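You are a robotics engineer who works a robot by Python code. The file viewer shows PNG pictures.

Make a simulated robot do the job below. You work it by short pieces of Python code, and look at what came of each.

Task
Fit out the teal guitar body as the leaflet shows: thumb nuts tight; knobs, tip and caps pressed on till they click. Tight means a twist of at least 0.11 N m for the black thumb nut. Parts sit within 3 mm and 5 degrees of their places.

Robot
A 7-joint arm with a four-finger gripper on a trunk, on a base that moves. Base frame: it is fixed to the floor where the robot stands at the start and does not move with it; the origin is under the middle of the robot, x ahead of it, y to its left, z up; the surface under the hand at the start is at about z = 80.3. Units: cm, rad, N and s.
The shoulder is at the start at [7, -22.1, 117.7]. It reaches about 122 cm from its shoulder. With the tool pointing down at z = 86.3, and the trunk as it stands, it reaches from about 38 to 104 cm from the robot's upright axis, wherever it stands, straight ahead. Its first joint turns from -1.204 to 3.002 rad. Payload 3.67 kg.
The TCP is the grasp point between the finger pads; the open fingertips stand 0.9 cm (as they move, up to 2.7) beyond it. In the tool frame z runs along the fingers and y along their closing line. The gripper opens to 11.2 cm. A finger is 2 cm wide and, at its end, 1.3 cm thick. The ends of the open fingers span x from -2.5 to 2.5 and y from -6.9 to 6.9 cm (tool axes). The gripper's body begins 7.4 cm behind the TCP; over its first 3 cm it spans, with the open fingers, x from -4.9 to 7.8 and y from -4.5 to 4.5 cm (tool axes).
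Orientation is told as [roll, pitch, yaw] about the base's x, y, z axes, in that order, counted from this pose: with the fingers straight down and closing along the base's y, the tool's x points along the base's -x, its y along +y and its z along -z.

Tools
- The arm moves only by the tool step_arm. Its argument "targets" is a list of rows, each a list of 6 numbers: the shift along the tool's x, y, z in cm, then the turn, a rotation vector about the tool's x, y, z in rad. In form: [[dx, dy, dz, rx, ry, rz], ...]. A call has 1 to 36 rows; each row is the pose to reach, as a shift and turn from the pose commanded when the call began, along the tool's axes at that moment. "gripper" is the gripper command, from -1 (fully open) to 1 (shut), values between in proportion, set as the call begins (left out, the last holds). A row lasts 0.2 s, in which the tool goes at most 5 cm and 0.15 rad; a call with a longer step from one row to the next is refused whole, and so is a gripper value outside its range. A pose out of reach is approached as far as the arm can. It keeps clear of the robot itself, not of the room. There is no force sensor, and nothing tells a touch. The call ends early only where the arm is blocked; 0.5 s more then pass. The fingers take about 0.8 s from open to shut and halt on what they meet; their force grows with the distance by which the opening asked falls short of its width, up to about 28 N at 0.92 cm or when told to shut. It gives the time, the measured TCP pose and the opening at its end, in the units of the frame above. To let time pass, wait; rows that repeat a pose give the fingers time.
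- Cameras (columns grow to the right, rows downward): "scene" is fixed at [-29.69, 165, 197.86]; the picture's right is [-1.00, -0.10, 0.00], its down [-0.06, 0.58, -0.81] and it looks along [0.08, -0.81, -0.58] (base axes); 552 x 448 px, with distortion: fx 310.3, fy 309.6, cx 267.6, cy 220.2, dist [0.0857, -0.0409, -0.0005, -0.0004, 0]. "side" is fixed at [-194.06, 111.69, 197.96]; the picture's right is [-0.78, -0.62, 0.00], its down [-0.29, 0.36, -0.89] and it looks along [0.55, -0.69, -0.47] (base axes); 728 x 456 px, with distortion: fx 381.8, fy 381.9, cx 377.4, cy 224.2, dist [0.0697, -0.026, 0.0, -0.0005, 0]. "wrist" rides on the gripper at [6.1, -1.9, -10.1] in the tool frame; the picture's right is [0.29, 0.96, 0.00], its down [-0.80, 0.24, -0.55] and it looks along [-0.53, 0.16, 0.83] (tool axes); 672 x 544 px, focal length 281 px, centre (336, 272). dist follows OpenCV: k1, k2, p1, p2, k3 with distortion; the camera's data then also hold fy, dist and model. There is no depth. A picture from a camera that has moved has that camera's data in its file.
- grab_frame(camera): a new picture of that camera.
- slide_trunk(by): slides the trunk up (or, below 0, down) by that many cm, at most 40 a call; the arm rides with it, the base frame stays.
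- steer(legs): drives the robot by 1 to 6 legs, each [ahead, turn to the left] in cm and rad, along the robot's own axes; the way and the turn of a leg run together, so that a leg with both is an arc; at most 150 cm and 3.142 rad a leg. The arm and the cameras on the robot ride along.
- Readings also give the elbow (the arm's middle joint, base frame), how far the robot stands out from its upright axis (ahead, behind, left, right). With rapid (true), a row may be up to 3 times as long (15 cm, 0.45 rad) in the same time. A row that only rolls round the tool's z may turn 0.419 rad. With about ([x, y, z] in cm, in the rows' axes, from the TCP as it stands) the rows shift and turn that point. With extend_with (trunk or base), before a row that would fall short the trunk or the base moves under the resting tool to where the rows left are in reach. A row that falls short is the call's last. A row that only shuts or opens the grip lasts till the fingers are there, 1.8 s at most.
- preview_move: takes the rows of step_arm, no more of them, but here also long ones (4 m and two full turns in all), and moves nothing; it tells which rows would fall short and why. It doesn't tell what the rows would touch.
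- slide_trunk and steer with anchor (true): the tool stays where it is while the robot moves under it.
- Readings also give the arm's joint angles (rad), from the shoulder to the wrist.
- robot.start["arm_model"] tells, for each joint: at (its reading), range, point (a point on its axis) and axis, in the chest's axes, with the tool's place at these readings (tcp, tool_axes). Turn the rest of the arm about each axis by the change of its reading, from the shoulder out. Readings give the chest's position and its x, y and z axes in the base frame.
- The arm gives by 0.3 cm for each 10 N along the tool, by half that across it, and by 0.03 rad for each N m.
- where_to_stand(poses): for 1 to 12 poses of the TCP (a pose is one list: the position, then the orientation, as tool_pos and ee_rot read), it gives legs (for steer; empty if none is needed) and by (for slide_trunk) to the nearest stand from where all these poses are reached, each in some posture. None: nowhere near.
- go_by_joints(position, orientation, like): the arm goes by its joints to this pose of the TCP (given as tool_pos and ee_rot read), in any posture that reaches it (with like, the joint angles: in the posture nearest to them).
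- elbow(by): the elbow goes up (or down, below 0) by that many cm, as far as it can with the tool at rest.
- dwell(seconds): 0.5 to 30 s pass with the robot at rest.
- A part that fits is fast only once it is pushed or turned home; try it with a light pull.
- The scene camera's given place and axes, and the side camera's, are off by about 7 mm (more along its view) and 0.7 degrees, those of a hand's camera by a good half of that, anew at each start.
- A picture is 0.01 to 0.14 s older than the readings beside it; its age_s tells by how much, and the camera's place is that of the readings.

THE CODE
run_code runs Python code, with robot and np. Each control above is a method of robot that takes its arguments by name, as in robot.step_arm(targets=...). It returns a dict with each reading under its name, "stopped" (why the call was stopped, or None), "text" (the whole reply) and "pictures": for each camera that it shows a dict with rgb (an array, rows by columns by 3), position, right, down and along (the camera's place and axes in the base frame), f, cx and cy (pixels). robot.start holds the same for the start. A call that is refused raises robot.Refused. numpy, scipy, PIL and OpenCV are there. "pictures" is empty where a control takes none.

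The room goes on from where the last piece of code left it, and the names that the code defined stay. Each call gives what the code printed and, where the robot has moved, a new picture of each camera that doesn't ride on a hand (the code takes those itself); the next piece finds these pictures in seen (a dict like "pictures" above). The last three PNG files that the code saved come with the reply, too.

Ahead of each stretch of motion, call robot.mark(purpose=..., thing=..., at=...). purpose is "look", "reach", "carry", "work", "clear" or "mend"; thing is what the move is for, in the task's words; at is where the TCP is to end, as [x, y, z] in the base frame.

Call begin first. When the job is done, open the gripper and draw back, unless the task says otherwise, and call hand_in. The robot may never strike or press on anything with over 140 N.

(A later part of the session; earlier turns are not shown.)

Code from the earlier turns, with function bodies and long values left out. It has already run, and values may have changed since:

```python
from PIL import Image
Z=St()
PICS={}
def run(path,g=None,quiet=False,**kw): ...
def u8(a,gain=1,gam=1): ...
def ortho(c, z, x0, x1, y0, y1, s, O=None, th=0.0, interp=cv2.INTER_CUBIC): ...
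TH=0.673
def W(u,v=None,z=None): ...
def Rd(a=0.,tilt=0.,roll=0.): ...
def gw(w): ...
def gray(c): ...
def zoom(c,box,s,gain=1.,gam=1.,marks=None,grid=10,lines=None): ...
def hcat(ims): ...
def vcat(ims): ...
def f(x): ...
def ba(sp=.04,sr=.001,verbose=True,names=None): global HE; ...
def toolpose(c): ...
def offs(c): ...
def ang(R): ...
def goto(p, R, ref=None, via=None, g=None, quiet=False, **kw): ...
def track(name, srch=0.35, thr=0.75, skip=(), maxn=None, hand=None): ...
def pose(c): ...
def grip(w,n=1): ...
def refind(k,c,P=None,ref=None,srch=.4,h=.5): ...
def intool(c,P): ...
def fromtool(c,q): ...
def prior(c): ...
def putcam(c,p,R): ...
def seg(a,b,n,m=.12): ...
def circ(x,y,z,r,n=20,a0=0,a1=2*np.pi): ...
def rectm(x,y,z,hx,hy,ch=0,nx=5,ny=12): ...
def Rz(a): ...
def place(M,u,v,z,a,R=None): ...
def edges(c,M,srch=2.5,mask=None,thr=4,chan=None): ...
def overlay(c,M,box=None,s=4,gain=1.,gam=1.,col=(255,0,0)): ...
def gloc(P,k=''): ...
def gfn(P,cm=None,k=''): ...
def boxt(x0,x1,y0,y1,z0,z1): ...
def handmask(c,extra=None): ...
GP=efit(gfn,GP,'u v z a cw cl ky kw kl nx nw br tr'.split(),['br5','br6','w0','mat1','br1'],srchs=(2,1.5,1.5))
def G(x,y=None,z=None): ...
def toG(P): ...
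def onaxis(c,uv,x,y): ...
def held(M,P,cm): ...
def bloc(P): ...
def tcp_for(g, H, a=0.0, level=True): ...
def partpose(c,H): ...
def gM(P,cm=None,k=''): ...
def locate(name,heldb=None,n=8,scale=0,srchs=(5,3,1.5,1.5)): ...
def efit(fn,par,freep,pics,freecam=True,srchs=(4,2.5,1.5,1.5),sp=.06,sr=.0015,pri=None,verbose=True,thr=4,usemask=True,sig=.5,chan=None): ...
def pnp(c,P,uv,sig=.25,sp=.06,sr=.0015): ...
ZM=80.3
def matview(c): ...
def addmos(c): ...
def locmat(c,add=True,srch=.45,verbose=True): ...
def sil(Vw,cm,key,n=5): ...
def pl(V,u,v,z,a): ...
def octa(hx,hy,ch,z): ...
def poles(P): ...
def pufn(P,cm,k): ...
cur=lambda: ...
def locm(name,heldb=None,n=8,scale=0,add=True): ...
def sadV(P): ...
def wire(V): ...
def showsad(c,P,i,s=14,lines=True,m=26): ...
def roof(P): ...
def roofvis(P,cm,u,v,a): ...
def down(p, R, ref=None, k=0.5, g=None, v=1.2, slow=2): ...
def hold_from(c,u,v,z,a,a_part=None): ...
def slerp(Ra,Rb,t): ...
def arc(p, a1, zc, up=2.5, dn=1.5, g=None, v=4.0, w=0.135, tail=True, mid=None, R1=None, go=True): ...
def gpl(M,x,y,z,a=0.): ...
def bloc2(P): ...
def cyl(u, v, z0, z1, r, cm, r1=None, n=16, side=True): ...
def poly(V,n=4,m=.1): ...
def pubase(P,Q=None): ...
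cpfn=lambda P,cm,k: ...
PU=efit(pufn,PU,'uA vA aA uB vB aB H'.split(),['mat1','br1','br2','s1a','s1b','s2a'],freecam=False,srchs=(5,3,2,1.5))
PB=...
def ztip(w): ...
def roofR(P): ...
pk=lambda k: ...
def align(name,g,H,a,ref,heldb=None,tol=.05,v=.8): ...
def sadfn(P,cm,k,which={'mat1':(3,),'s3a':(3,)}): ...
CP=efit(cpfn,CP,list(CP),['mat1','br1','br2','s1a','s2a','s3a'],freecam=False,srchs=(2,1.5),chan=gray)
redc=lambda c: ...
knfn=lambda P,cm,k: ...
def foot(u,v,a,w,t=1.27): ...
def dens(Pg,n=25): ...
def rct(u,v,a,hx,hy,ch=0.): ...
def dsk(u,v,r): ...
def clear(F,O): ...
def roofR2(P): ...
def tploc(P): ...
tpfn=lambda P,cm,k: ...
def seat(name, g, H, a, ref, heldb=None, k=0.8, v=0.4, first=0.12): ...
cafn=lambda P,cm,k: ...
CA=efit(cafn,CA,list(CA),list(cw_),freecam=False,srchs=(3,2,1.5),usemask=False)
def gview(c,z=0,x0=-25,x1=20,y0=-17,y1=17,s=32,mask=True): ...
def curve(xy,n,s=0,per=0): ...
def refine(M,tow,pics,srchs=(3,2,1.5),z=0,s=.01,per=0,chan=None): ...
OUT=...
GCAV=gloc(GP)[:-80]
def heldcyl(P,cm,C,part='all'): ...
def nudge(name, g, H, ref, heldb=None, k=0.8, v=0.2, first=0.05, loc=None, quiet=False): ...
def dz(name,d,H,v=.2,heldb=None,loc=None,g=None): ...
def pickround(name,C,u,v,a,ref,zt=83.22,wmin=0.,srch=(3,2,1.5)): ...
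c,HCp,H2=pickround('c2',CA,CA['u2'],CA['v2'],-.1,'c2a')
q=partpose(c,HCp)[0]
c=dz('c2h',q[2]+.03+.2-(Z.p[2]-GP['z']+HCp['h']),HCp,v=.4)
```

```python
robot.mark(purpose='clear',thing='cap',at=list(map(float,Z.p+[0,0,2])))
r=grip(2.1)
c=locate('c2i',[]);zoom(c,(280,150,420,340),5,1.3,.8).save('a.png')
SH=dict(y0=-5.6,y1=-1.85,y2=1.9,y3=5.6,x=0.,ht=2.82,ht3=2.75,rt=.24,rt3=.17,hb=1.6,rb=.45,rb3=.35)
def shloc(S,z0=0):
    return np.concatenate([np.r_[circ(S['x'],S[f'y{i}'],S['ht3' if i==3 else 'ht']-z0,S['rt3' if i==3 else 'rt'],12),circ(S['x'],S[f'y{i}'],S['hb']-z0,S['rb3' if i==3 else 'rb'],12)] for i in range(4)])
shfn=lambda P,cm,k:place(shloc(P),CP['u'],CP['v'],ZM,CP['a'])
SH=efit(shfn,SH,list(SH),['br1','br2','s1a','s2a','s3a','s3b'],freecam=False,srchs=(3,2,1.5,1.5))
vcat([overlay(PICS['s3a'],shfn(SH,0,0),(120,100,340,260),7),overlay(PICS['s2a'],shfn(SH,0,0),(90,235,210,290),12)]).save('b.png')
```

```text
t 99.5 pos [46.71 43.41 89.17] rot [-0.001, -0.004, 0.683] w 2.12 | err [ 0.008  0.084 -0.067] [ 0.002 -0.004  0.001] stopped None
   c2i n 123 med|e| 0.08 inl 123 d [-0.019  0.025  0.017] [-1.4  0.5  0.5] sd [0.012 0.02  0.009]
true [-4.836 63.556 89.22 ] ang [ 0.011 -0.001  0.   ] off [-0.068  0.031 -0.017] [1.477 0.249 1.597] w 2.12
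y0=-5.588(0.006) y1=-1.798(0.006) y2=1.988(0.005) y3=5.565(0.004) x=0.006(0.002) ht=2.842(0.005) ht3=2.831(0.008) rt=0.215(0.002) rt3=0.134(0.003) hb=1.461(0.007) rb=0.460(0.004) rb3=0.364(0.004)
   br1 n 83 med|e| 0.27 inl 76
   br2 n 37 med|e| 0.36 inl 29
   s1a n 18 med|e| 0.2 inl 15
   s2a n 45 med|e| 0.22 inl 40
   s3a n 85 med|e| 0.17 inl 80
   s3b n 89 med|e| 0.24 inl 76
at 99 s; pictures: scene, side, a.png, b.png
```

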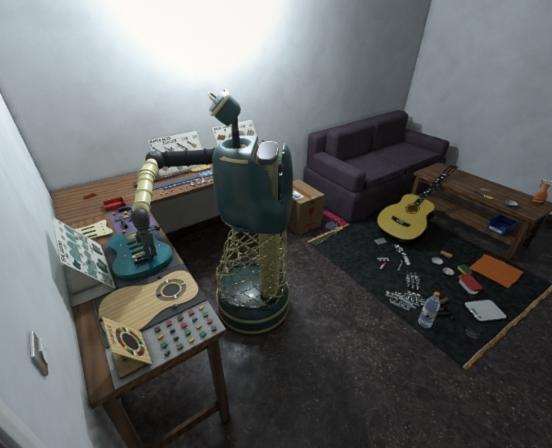

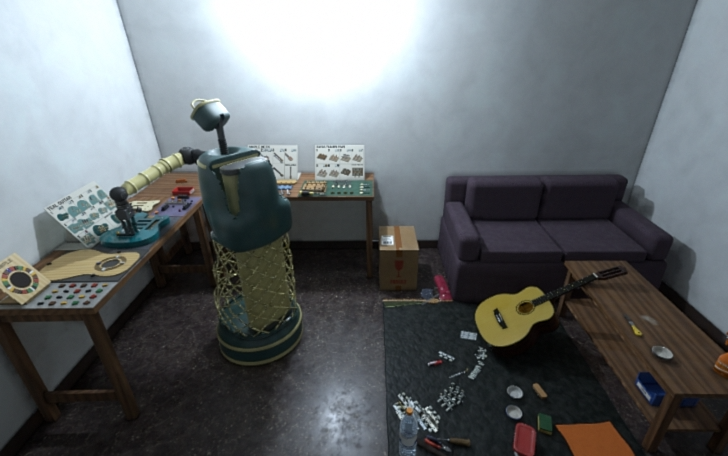

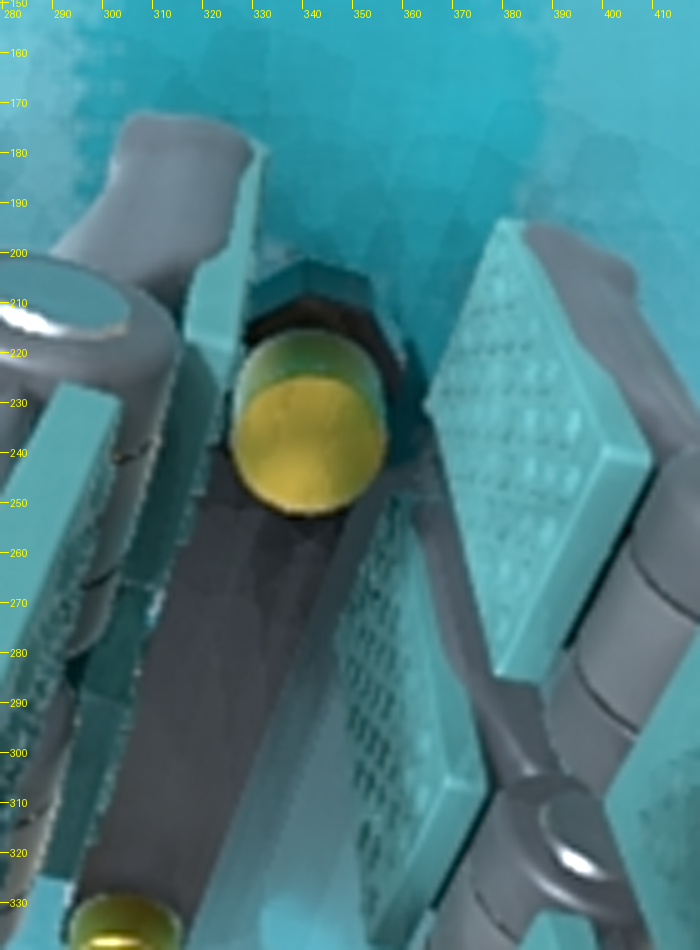

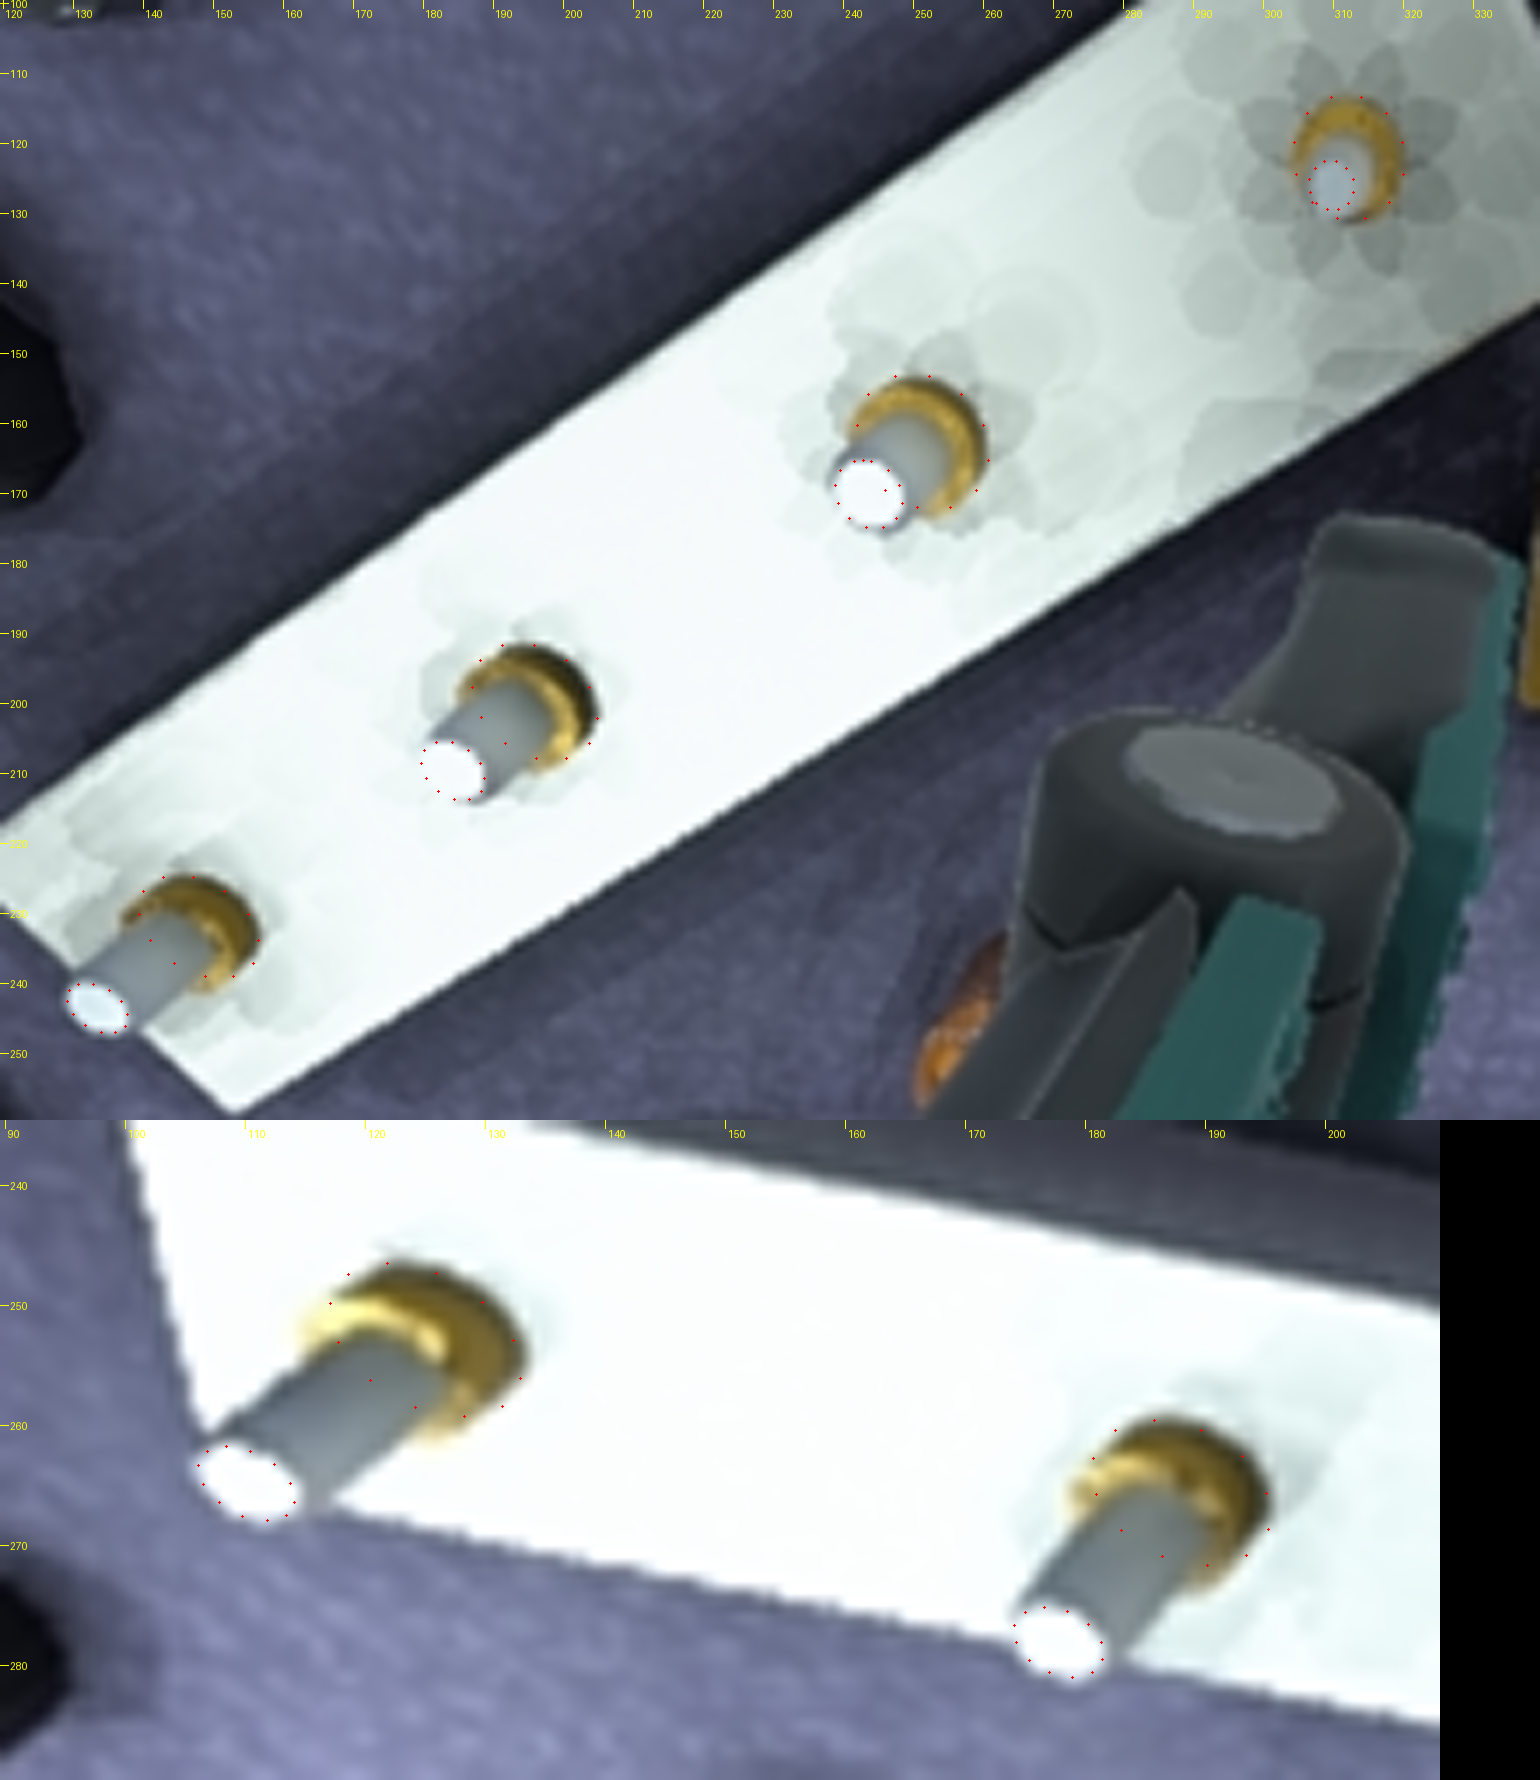

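```python
robot.mark(purpose='reach',thing='control plate',at=list(map(float,W(CP['u'],CP['v']+.1,84.62))))
r=arc([CP['u'],CP['v']+.1,86.6],CP['a'],90.8,up=1.3,dn=2.5)
c=locm('cpa',scale=2)
CP2=efit(cpfn,CP,['u','v','a'],['cpa'],freecam=False,srchs=(3,2,1.5),chan=gray)
```

```text
t 103.5 pos [82.74  1.33 86.59] rot [0.001, 0.002, 0.643] w 2.16 | err [ 0.029 -0.021 -0.01 ] [-0.     0.002 -0.002] stopped None
   mat n 433 med 0.08 d [-0.066 -0.152  0.013] [ 1.4 -1.4  0.3] sd [0.006 0.004 0.003]
true [50.453 65.419 86.508] ang [-0.03  -0.    -0.001] off [-0.047 -0.099 -0.092] [ 0.165 -0.618 -1.72 ] w 2.16
u=50.498(0.007) v=65.408(0.008) a=-0.028(0.002)
   cpa n 38 med|e| 0.16 inl 34
at 103 s; pictures: scene, side, cpa.png
```

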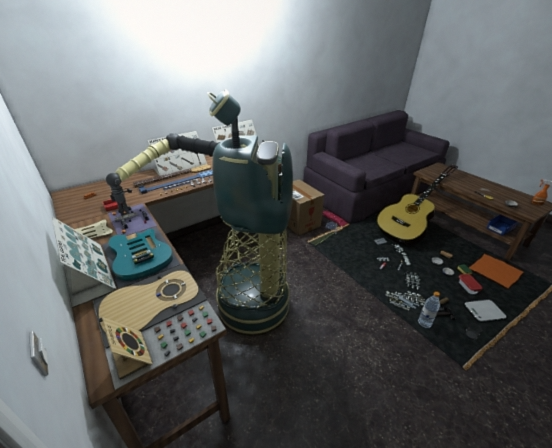

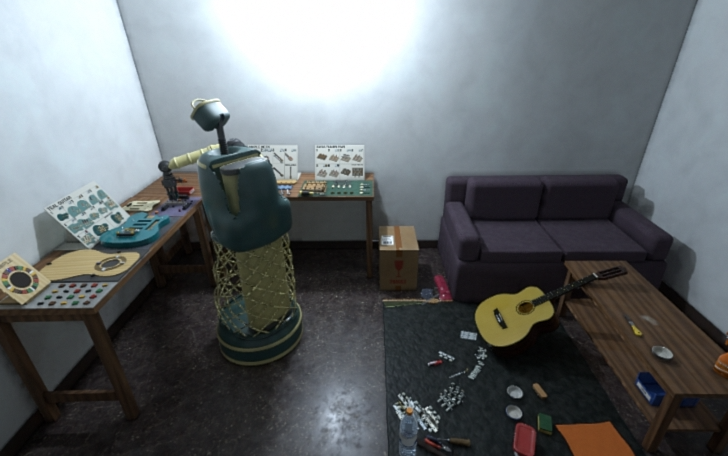

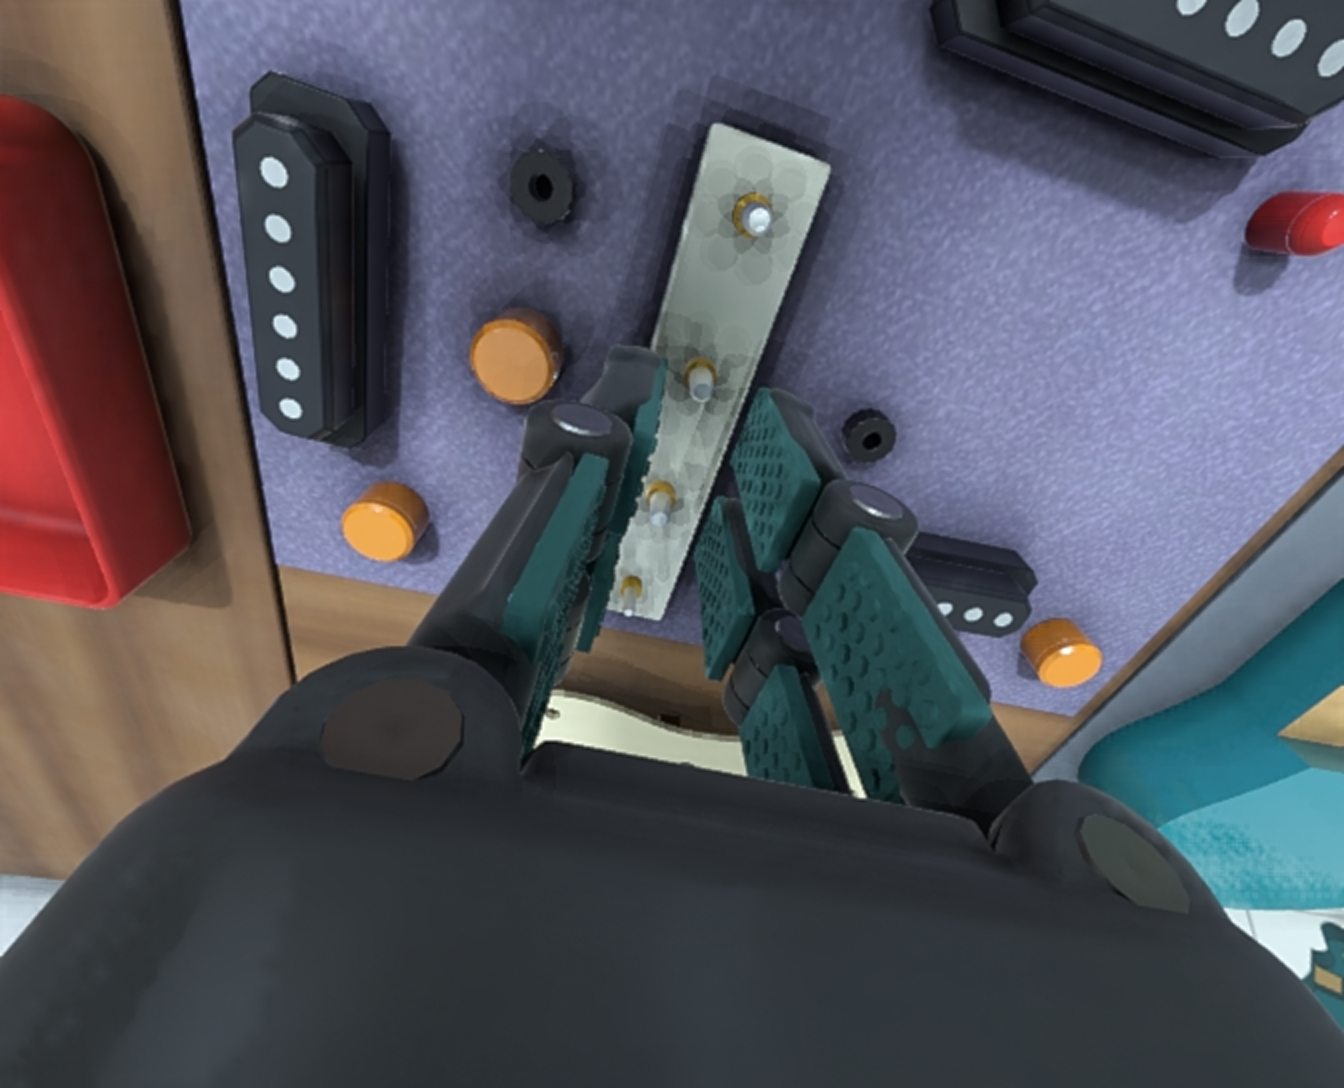

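```python
r=down([CP['u']-.015,CP['v']+.1,84.65],Rd(CP['a']),c,k=.6,v=1.0,g=gw(1.6))
c=locm('cpb')
r=grip(0.)
c=locm('cpc',add=False)
cploc=lambda:np.r_[rectm(0,0,0,CP['hx'],CP['hy'],0,10,40),circ(0,-5.59,1.545,.215,12)]
HP=hold_from(c,CP['u'],CP['v'],ZM+1.3,CP['a']);print(HP)
HP=efit(lambda P,cm,k:held(cploc(),P,cm),HP,['x','y','rz'],['cpc'],freecam=False,srchs=(3,2,1.5),usemask=True,chan=gray)
overlay(c,held(cploc(),HP,c),(270,40,450,370),4,1.1,.9).save('a.png')
```

```text
t 104.8 pos [82.9   1.36 84.65] rot [0.001, 0.002, 0.643] w 1.65 | err [ 0.134 -0.017 -0.055] [-0.001  0.002 -0.003] stopped None
   mat n 419 med 0.08 d [-0.05  -0.116  0.066] [-0.1 -1.4  0.3] sd [0.005 0.003 0.002]
true [50.524 65.611 84.708] ang [-0.03 -0.   -0.  ] off [0.01  0.033 0.003] [ 0.09  -0.716 -2.578] w 1.65
t 105.4 pos [82.92  1.34 84.64] rot [0.001, 0.002, 0.643] w 0.62 | err [ 0.154 -0.037 -0.065] [-0.001  0.002 -0.003] stopped None
   mat n 432 med 0.08 d [-0.054 -0.116  0.065] [ 0.  -1.4  0.3] sd [0.005 0.003 0.002]
true [50.547 65.615 84.699] ang [-0.03 -0.   -0.  ] off [ 0.033  0.037 -0.007] [ 0.15  -0.608 -2.556] w 0.62
{'x': np.float64(-0.04127991980435843), 'y': np.float64(-0.19779922582550272), 'h': np.float64(-3.0986581540442333), 'rx': np.float64(-5.852139790074907e-05), 'ry': np.float64(0.00023580190952755272), 'rz': np.float64(0.0015241699633205667)}
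x=0.027(0.012) y=-0.201(0.005) rz=-0.001(0.002)
   cpc n 51 med|e| 0.22 inl 39
at 105 s; pictures: scene, side, a.png
```

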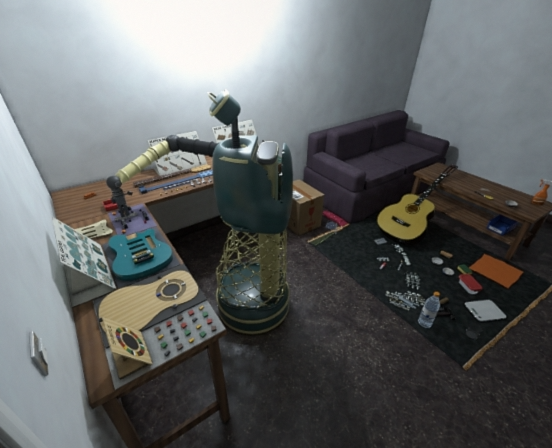

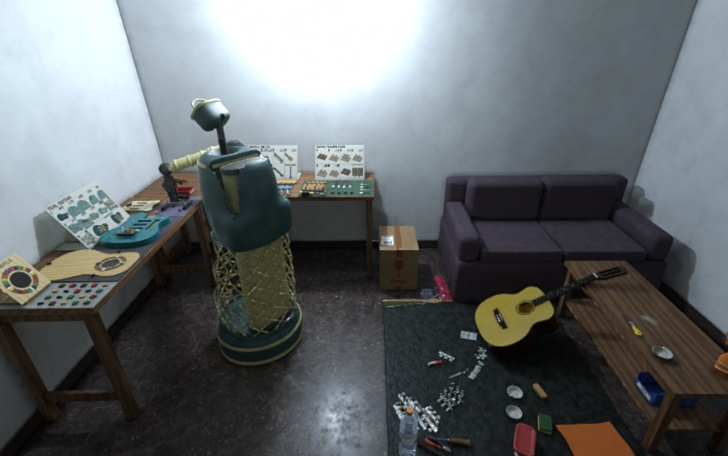

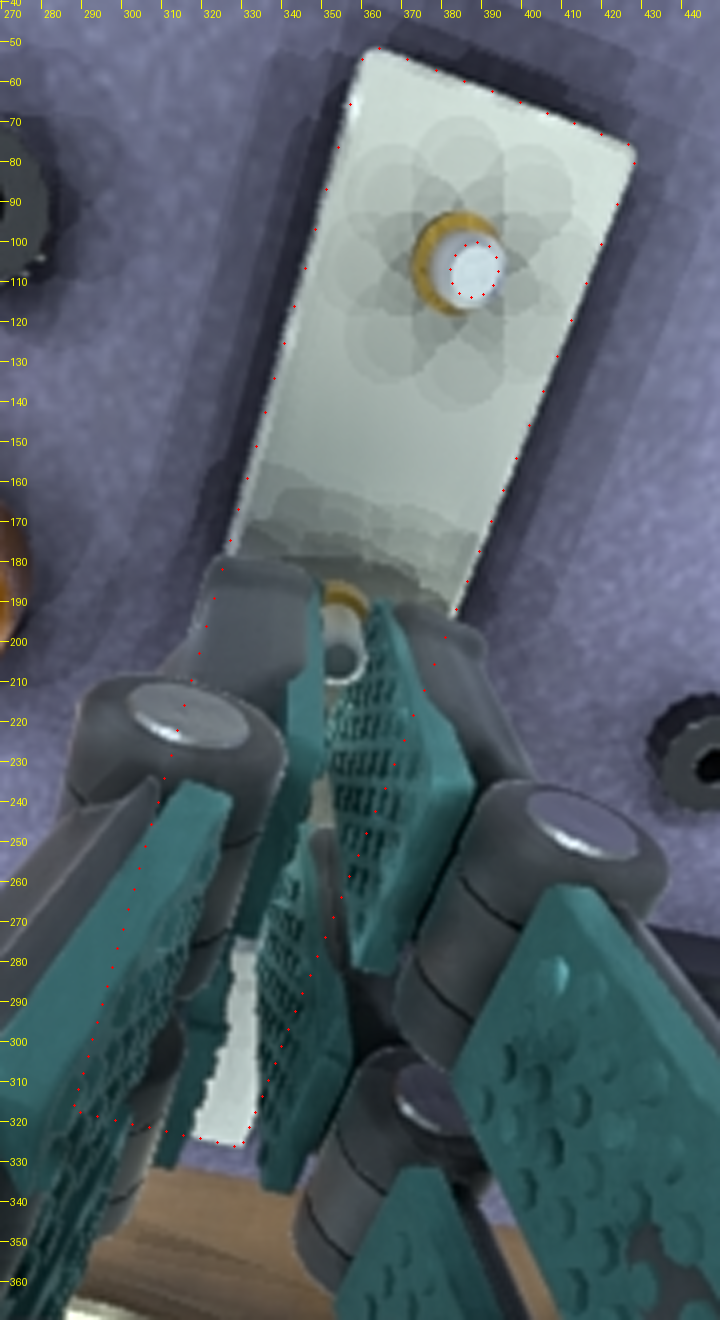

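```python
HP.update(x=.022)
gC=np.array([0,GP['ky'],0.])
p,R=tcp_for(gC+[0,0,1.3+.35],HP,-np.pi/2);print(p,ang(R))
robot.mark(purpose='carry',thing='control plate',at=list(map(float,W(p-[0,0,1.65]))))
r=arc(p,ang(R)[0],91.5,up=4,dn=2.2,R1=R)
HB=[boxt(-7,7.3,-1.45,1.45,3.05,4.4)]
GM=np.r_[GCAV,OUT[3:-3]]
c=locate('cpd',HB,scale=2)
H2=efit(lambda P,cm,k:held(cploc(),P,cm),HP,['x','y','h','rz'],['cpd'],freecam=False,srchs=(2,1.5),usemask=False,chan=gray)
print(partpose(c,HP))
```

```text
[10.389 60.183 88.981] [-1.56 -0.   -0.  ]
t 109.1 pos [53.5  29.27 88.74] rot [0.001, 0.0, -0.885] w 0.62 | err [-0.037 -0.121 -0.241] [ 0.001 -0.001  0.002] stopped None
   cpd n 89 med|e| 0.22 inl 78 d [-0.014  0.086 -0.076] [-1.6 -0.1 -0.4] sd [0.018 0.021 0.017]
true [10.429 60.188 88.675] ang [-1.558 -0.    -0.001] off [ 0.04   0.004 -0.305] [-0.538 -0.32   2.472] w 0.62
x=0.029(0.006) y=-0.196(0.005) h=-3.051(0.017) rz=-0.001(0.001)
   cpd n 91 med|e| 0.28 inl 66
(array([ 0.041, -7.587,  1.345]), array([-0.   , -0.001, -1.568]))
at 109 s; pictures: scene, side, cpd.png
```

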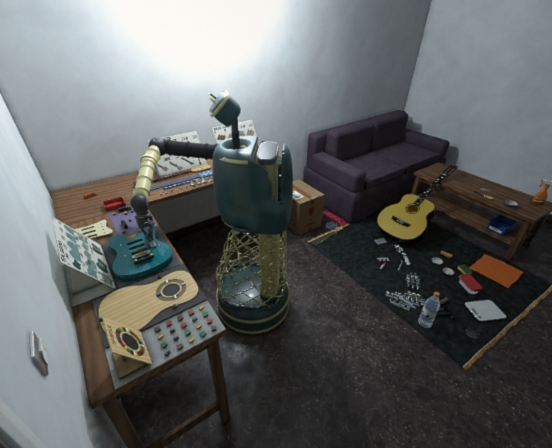

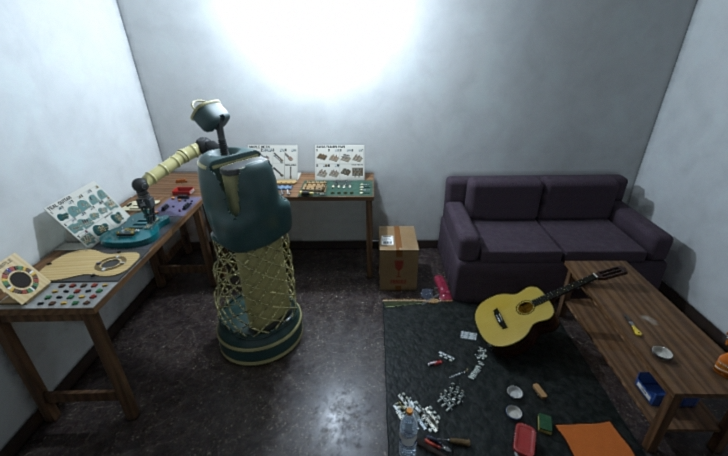

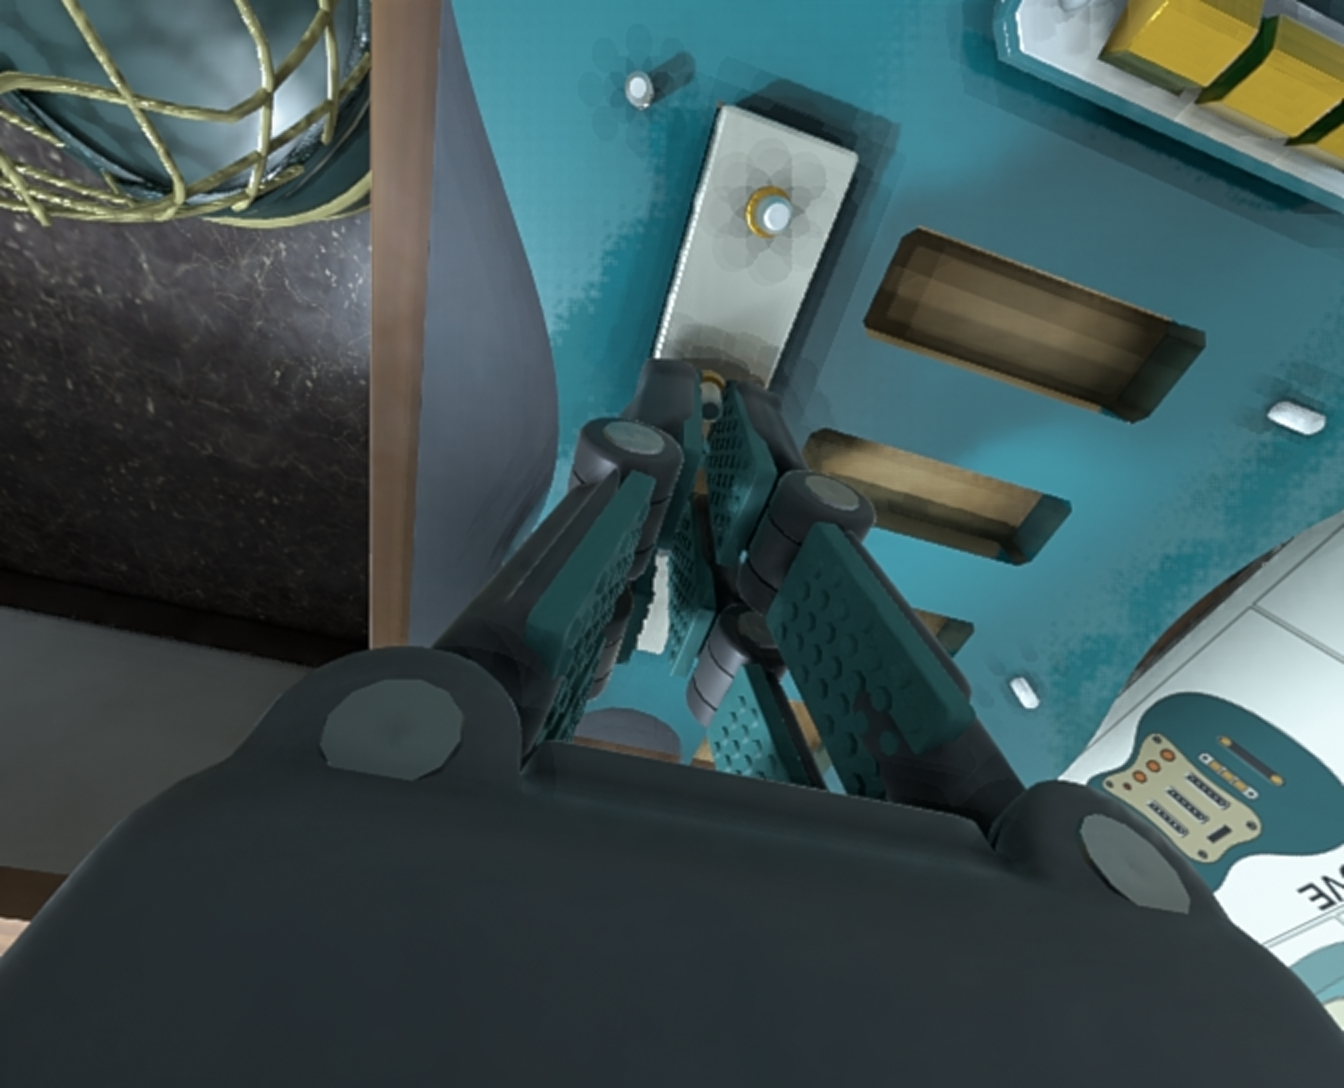

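```python
c=nudge('cpe',gC+[0,0,.85],HP,c,HB,k=.6,v=.2)
q=partpose(c,HP)[0]
if q[2]<1.05: c=dz('cpf',-q[2]-.12,HP,v=.3,heldb=HB)
H2=efit(lambda P,cm,k:held(cploc(),P,cm),HP,['x','y','h','rz'],[list(PICS)[-1]],freecam=False,srchs=(2,1.5),usemask=False,chan=gray)
overlay(c,held(cploc(),HP,c),(270,20,470,370),4,1.1,.9).save('a.png')
```

```text
cpe n 93 med|e| 0.17 inl 81 d [-0.043 -0.07  -0.062] [-1.9 -0.2  0. ] sd [0.016 0.021 0.017]
true [10.444 60.334 88.67 ] ang [-1.558  0.001 -0.001] off [0.079 0.152 0.184] [-0.925  0.757  2.657] w 0.62
  part [ 0.053 -7.441  1.34 ] [-0.001 -0.    -1.568] miss [0.053 0.147 0.49 ]
x=0.024(0.006) y=-0.197(0.005) h=-3.048(0.017) rz=-0.000(0.001)
   cpe n 90 med|e| 0.32 inl 67
at 110 s; pictures: scene, side, a.png
```

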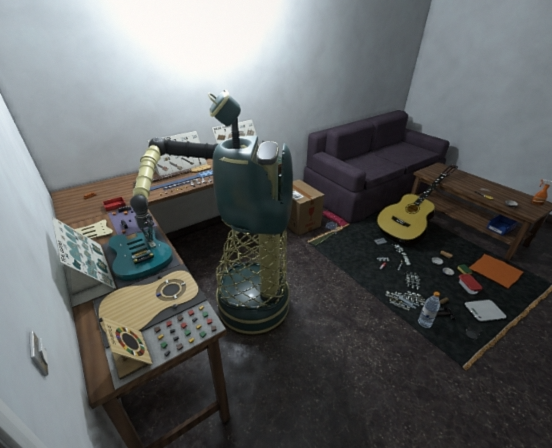

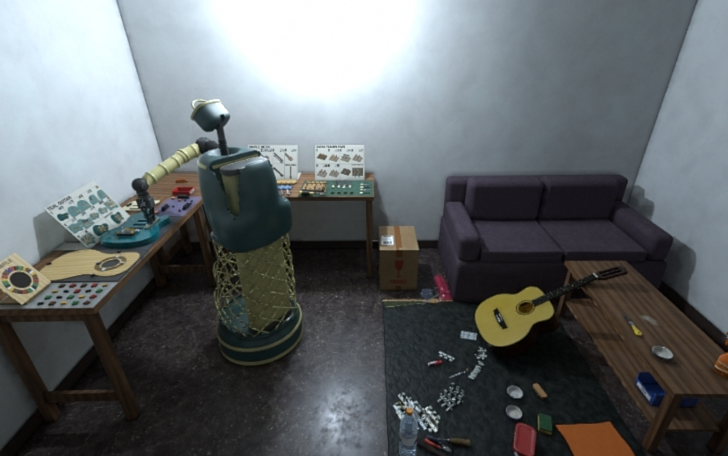

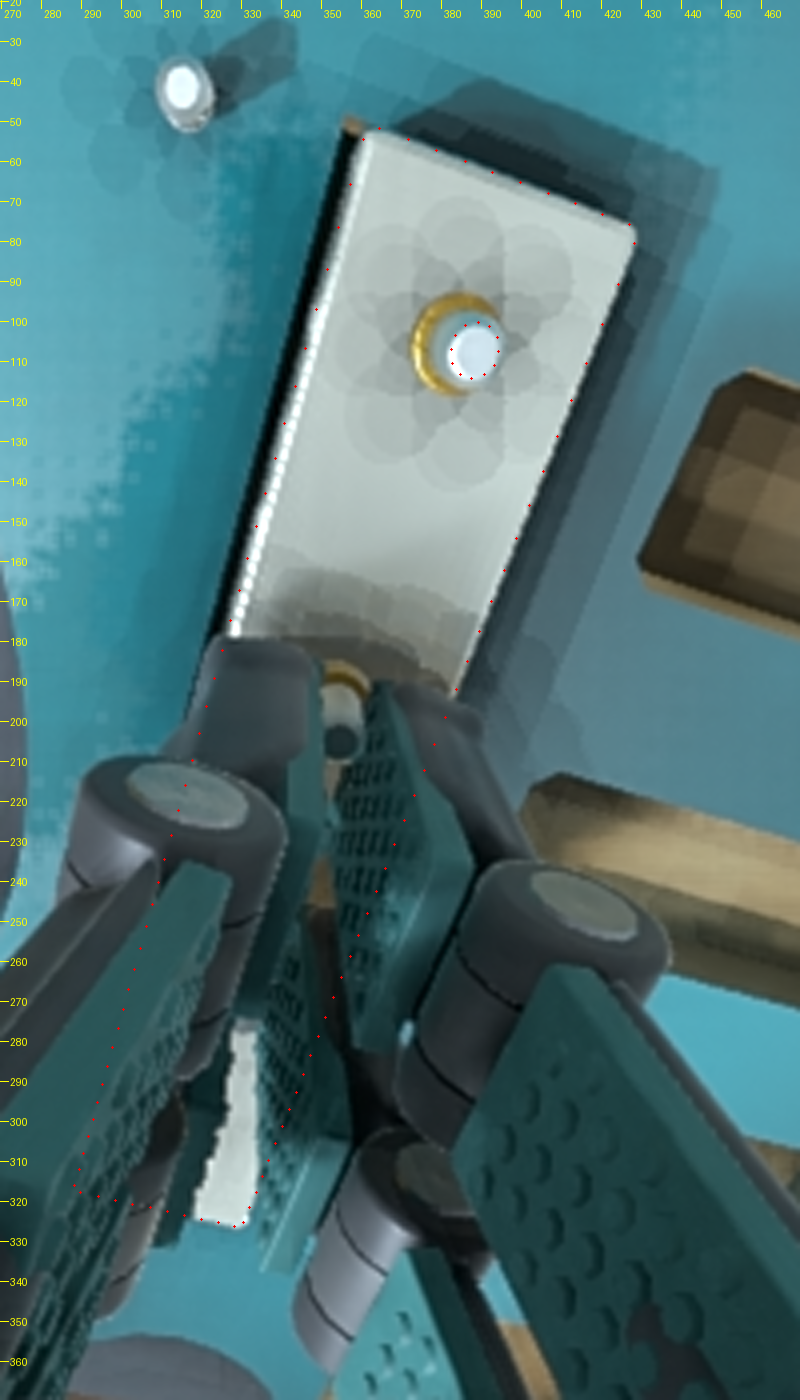

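```python
robot.mark(purpose='mend',thing='control plate',at=list(map(float,W(tcp_for(gC,HP,-np.pi/2)[0]))))
p0=Z.p.copy();d=W(-.05,-.16,0)
run([(p0+[0,0,.15],Z.R),(p0+[0,0,.27]+d*.4,Z.R),(p0+[0,0,.25]+d,Z.R),(p0+[0,0,.1]+d,Z.R),(p0+[0,0,-.1]+d,Z.R)],quiet=True)
c=locate('cpf',HB);q,rv=partpose(c,HP);print(q,rv)
if q[2]<1.15:
    robot.mark(purpose='carry',thing='control plate',at=list(map(float,W(tcp_for(gC,HP,-np.pi/2)[0]))))
    c=dz('cpg',-q[2]-.12,HP,v=.3,heldb=HB)
H2=efit(lambda P,cm,k:held(cploc(),P,cm),HP,['x','y','h','rz'],[list(PICS)[-1]],freecam=False,srchs=(2,1.5),usemask=False,chan=gray)
overlay(c,held(cploc(),HP,c),(270,20,470,370),4,1.1,.9).save('a.png')
```

```text
cpf n 86 med|e| 0.23 inl 76 d [-0.071  0.035 -0.075] [-1.3  0.1 -0.4] sd [0.018 0.021 0.018]
true [10.386 60.124 88.335] ang [-1.558  0.    -0.002] off [ 0.072  0.102 -0.051] [-1.594  0.175  2.767] w 0.62
[-0.004 -7.653  1.005] [-0.001 -0.001 -1.568]
   cpg n 83 med|e| 0.28 inl 69 d [ 0.013  0.039 -0.023] [-0.8 -1.1 -0.3] sd [0.017 0.02  0.017]
true [10.325 60.125 87.268] ang [-1.558  0.002 -0.001] off [0.011 0.103 0.006] [-0.574  1.754  2.332] w 0.62
  part [-0.07  -7.648 -0.062] cmd z -0.069
x=0.010(0.007) y=-0.152(0.005) h=-3.141(0.020) rz=-0.001(0.001)
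   cpg n 88 med|e| 0.53 inl 56
at 113 s; pictures: scene, side, a.png
```

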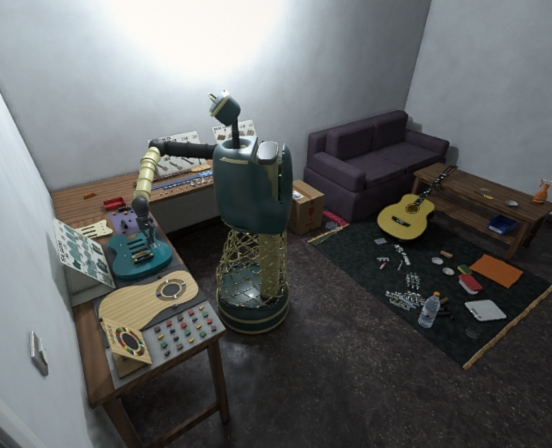

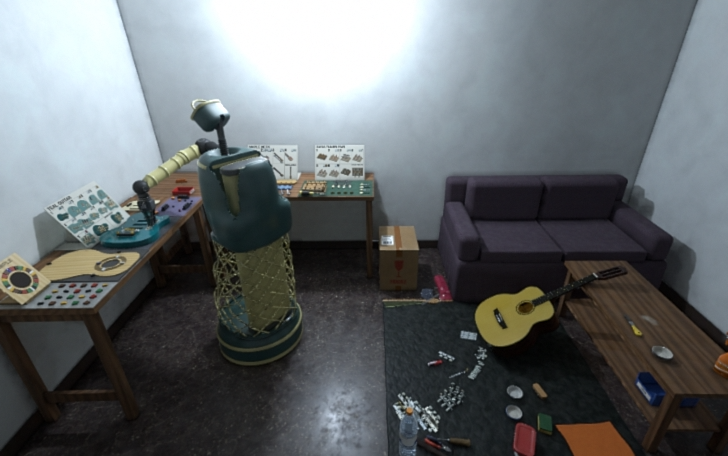

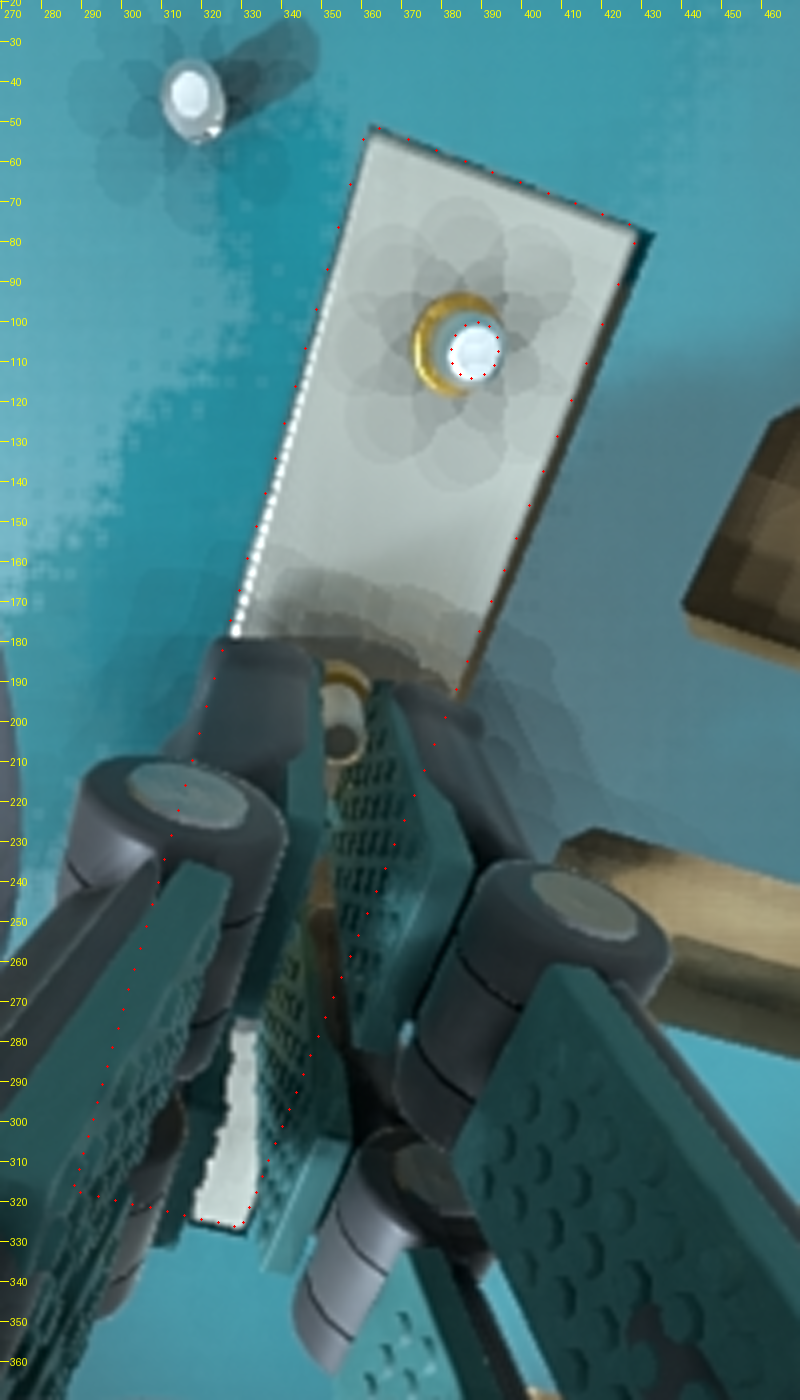

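```python
run([(Z.p+W(.035,.03,-.03),Z.R),(Z.p+W(.07,.06,-.07),Z.R)],quiet=True)
c=locate('cph',HB);print(partpose(c,HP))
robot.mark(purpose='clear',thing='control plate',at=list(map(float,Z.p+[0,0,3])))
r=grip(1.6)
c=locate('cpi',[])
def cpG(P): return gpl(np.r_[shloc(SH,1.3),rectm(0,0,0,1.39,6.97,0,6,24)],P['x'],P['y'],P['z'],P['a'])
CG=dict(x=0,y=GP['ky'],z=-.06,a=-np.pi/2)
CG=efit(lambda P,cm,k:gpl(shloc(SH,1.3),P['x'],P['y'],P['z'],P['a']),CG,['x','y','a'],['cpi'],freecam=False,srchs=(2,1.5),usemask=True)
overlay(c,cpG(CG),(270,20,470,370),4,1.1,.9).save('a.png')
PU.update(uC=59.9,vC=63.9,aC=0.)
PU=efit(lambda P,cm,k:place(poles(P),P['uC'],P['vC'],ZM,P['aC']),PU,['uC','vC','aC'],['cpa'],freecam=False,srchs=(9,5,3,1.5))
overlay(PICS['cpa'],np.r_[place(poles(PU),PU['uC'],PU['vC'],ZM,PU['aC']),place(pubase(PB),PU['uC'],PU['vC'],ZM,PU['aC'])],None,5,1.6,.8).save('b.png')
Image.fromarray(u8(ortho(PICS['cpa'],ZM+3,52,70,56,76,45,th=TH),1.3,.8)).save('c.png')
```

```text
cph n 82 med|e| 0.24 inl 71 d [-0.048 -0.017 -0.009] [-1.4 -0.5 -0.4] sd [0.017 0.019 0.016]
true [10.346 60.174 87.263] ang [-1.557  0.    -0.003] off [-0.039  0.092  0.072] [-2.746  0.124  3.136] w 0.62
(array([-0.044, -7.606, -0.067]), array([-0.002, -0.002, -1.568]))
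t 114.2 pos [53.66 29.46 87.02] rot [-0.003, 0.004, -0.884] w 1.6 | err [ 0.205  0.129 -0.171] [0.001 0.005 0.003] stopped None
   cpi n 103 med|e| 0.24 inl 84 d [-0.081 -0.012  0.081] [-1.  -0.8 -0.7] sd [0.013 0.016 0.013]
true [10.388 60.191 87.11 ] ang [-1.558 -0.001 -0.004] off [ 0.004  0.109 -0.081] [-3.649 -0.575  2.564] w 1.6
x=-0.025(0.004) y=-7.599(0.005) a=-1.570(0.001)
   cpi n 77 med|e| 0.25 inl 62
uC=60.176(0.004) vC=64.161(0.004) aC=-0.044(0.002)
   cpa n 60 med|e| 0.06 inl 60
at 114 s; pictures: scene, side, a.png, b.png, c.png
```

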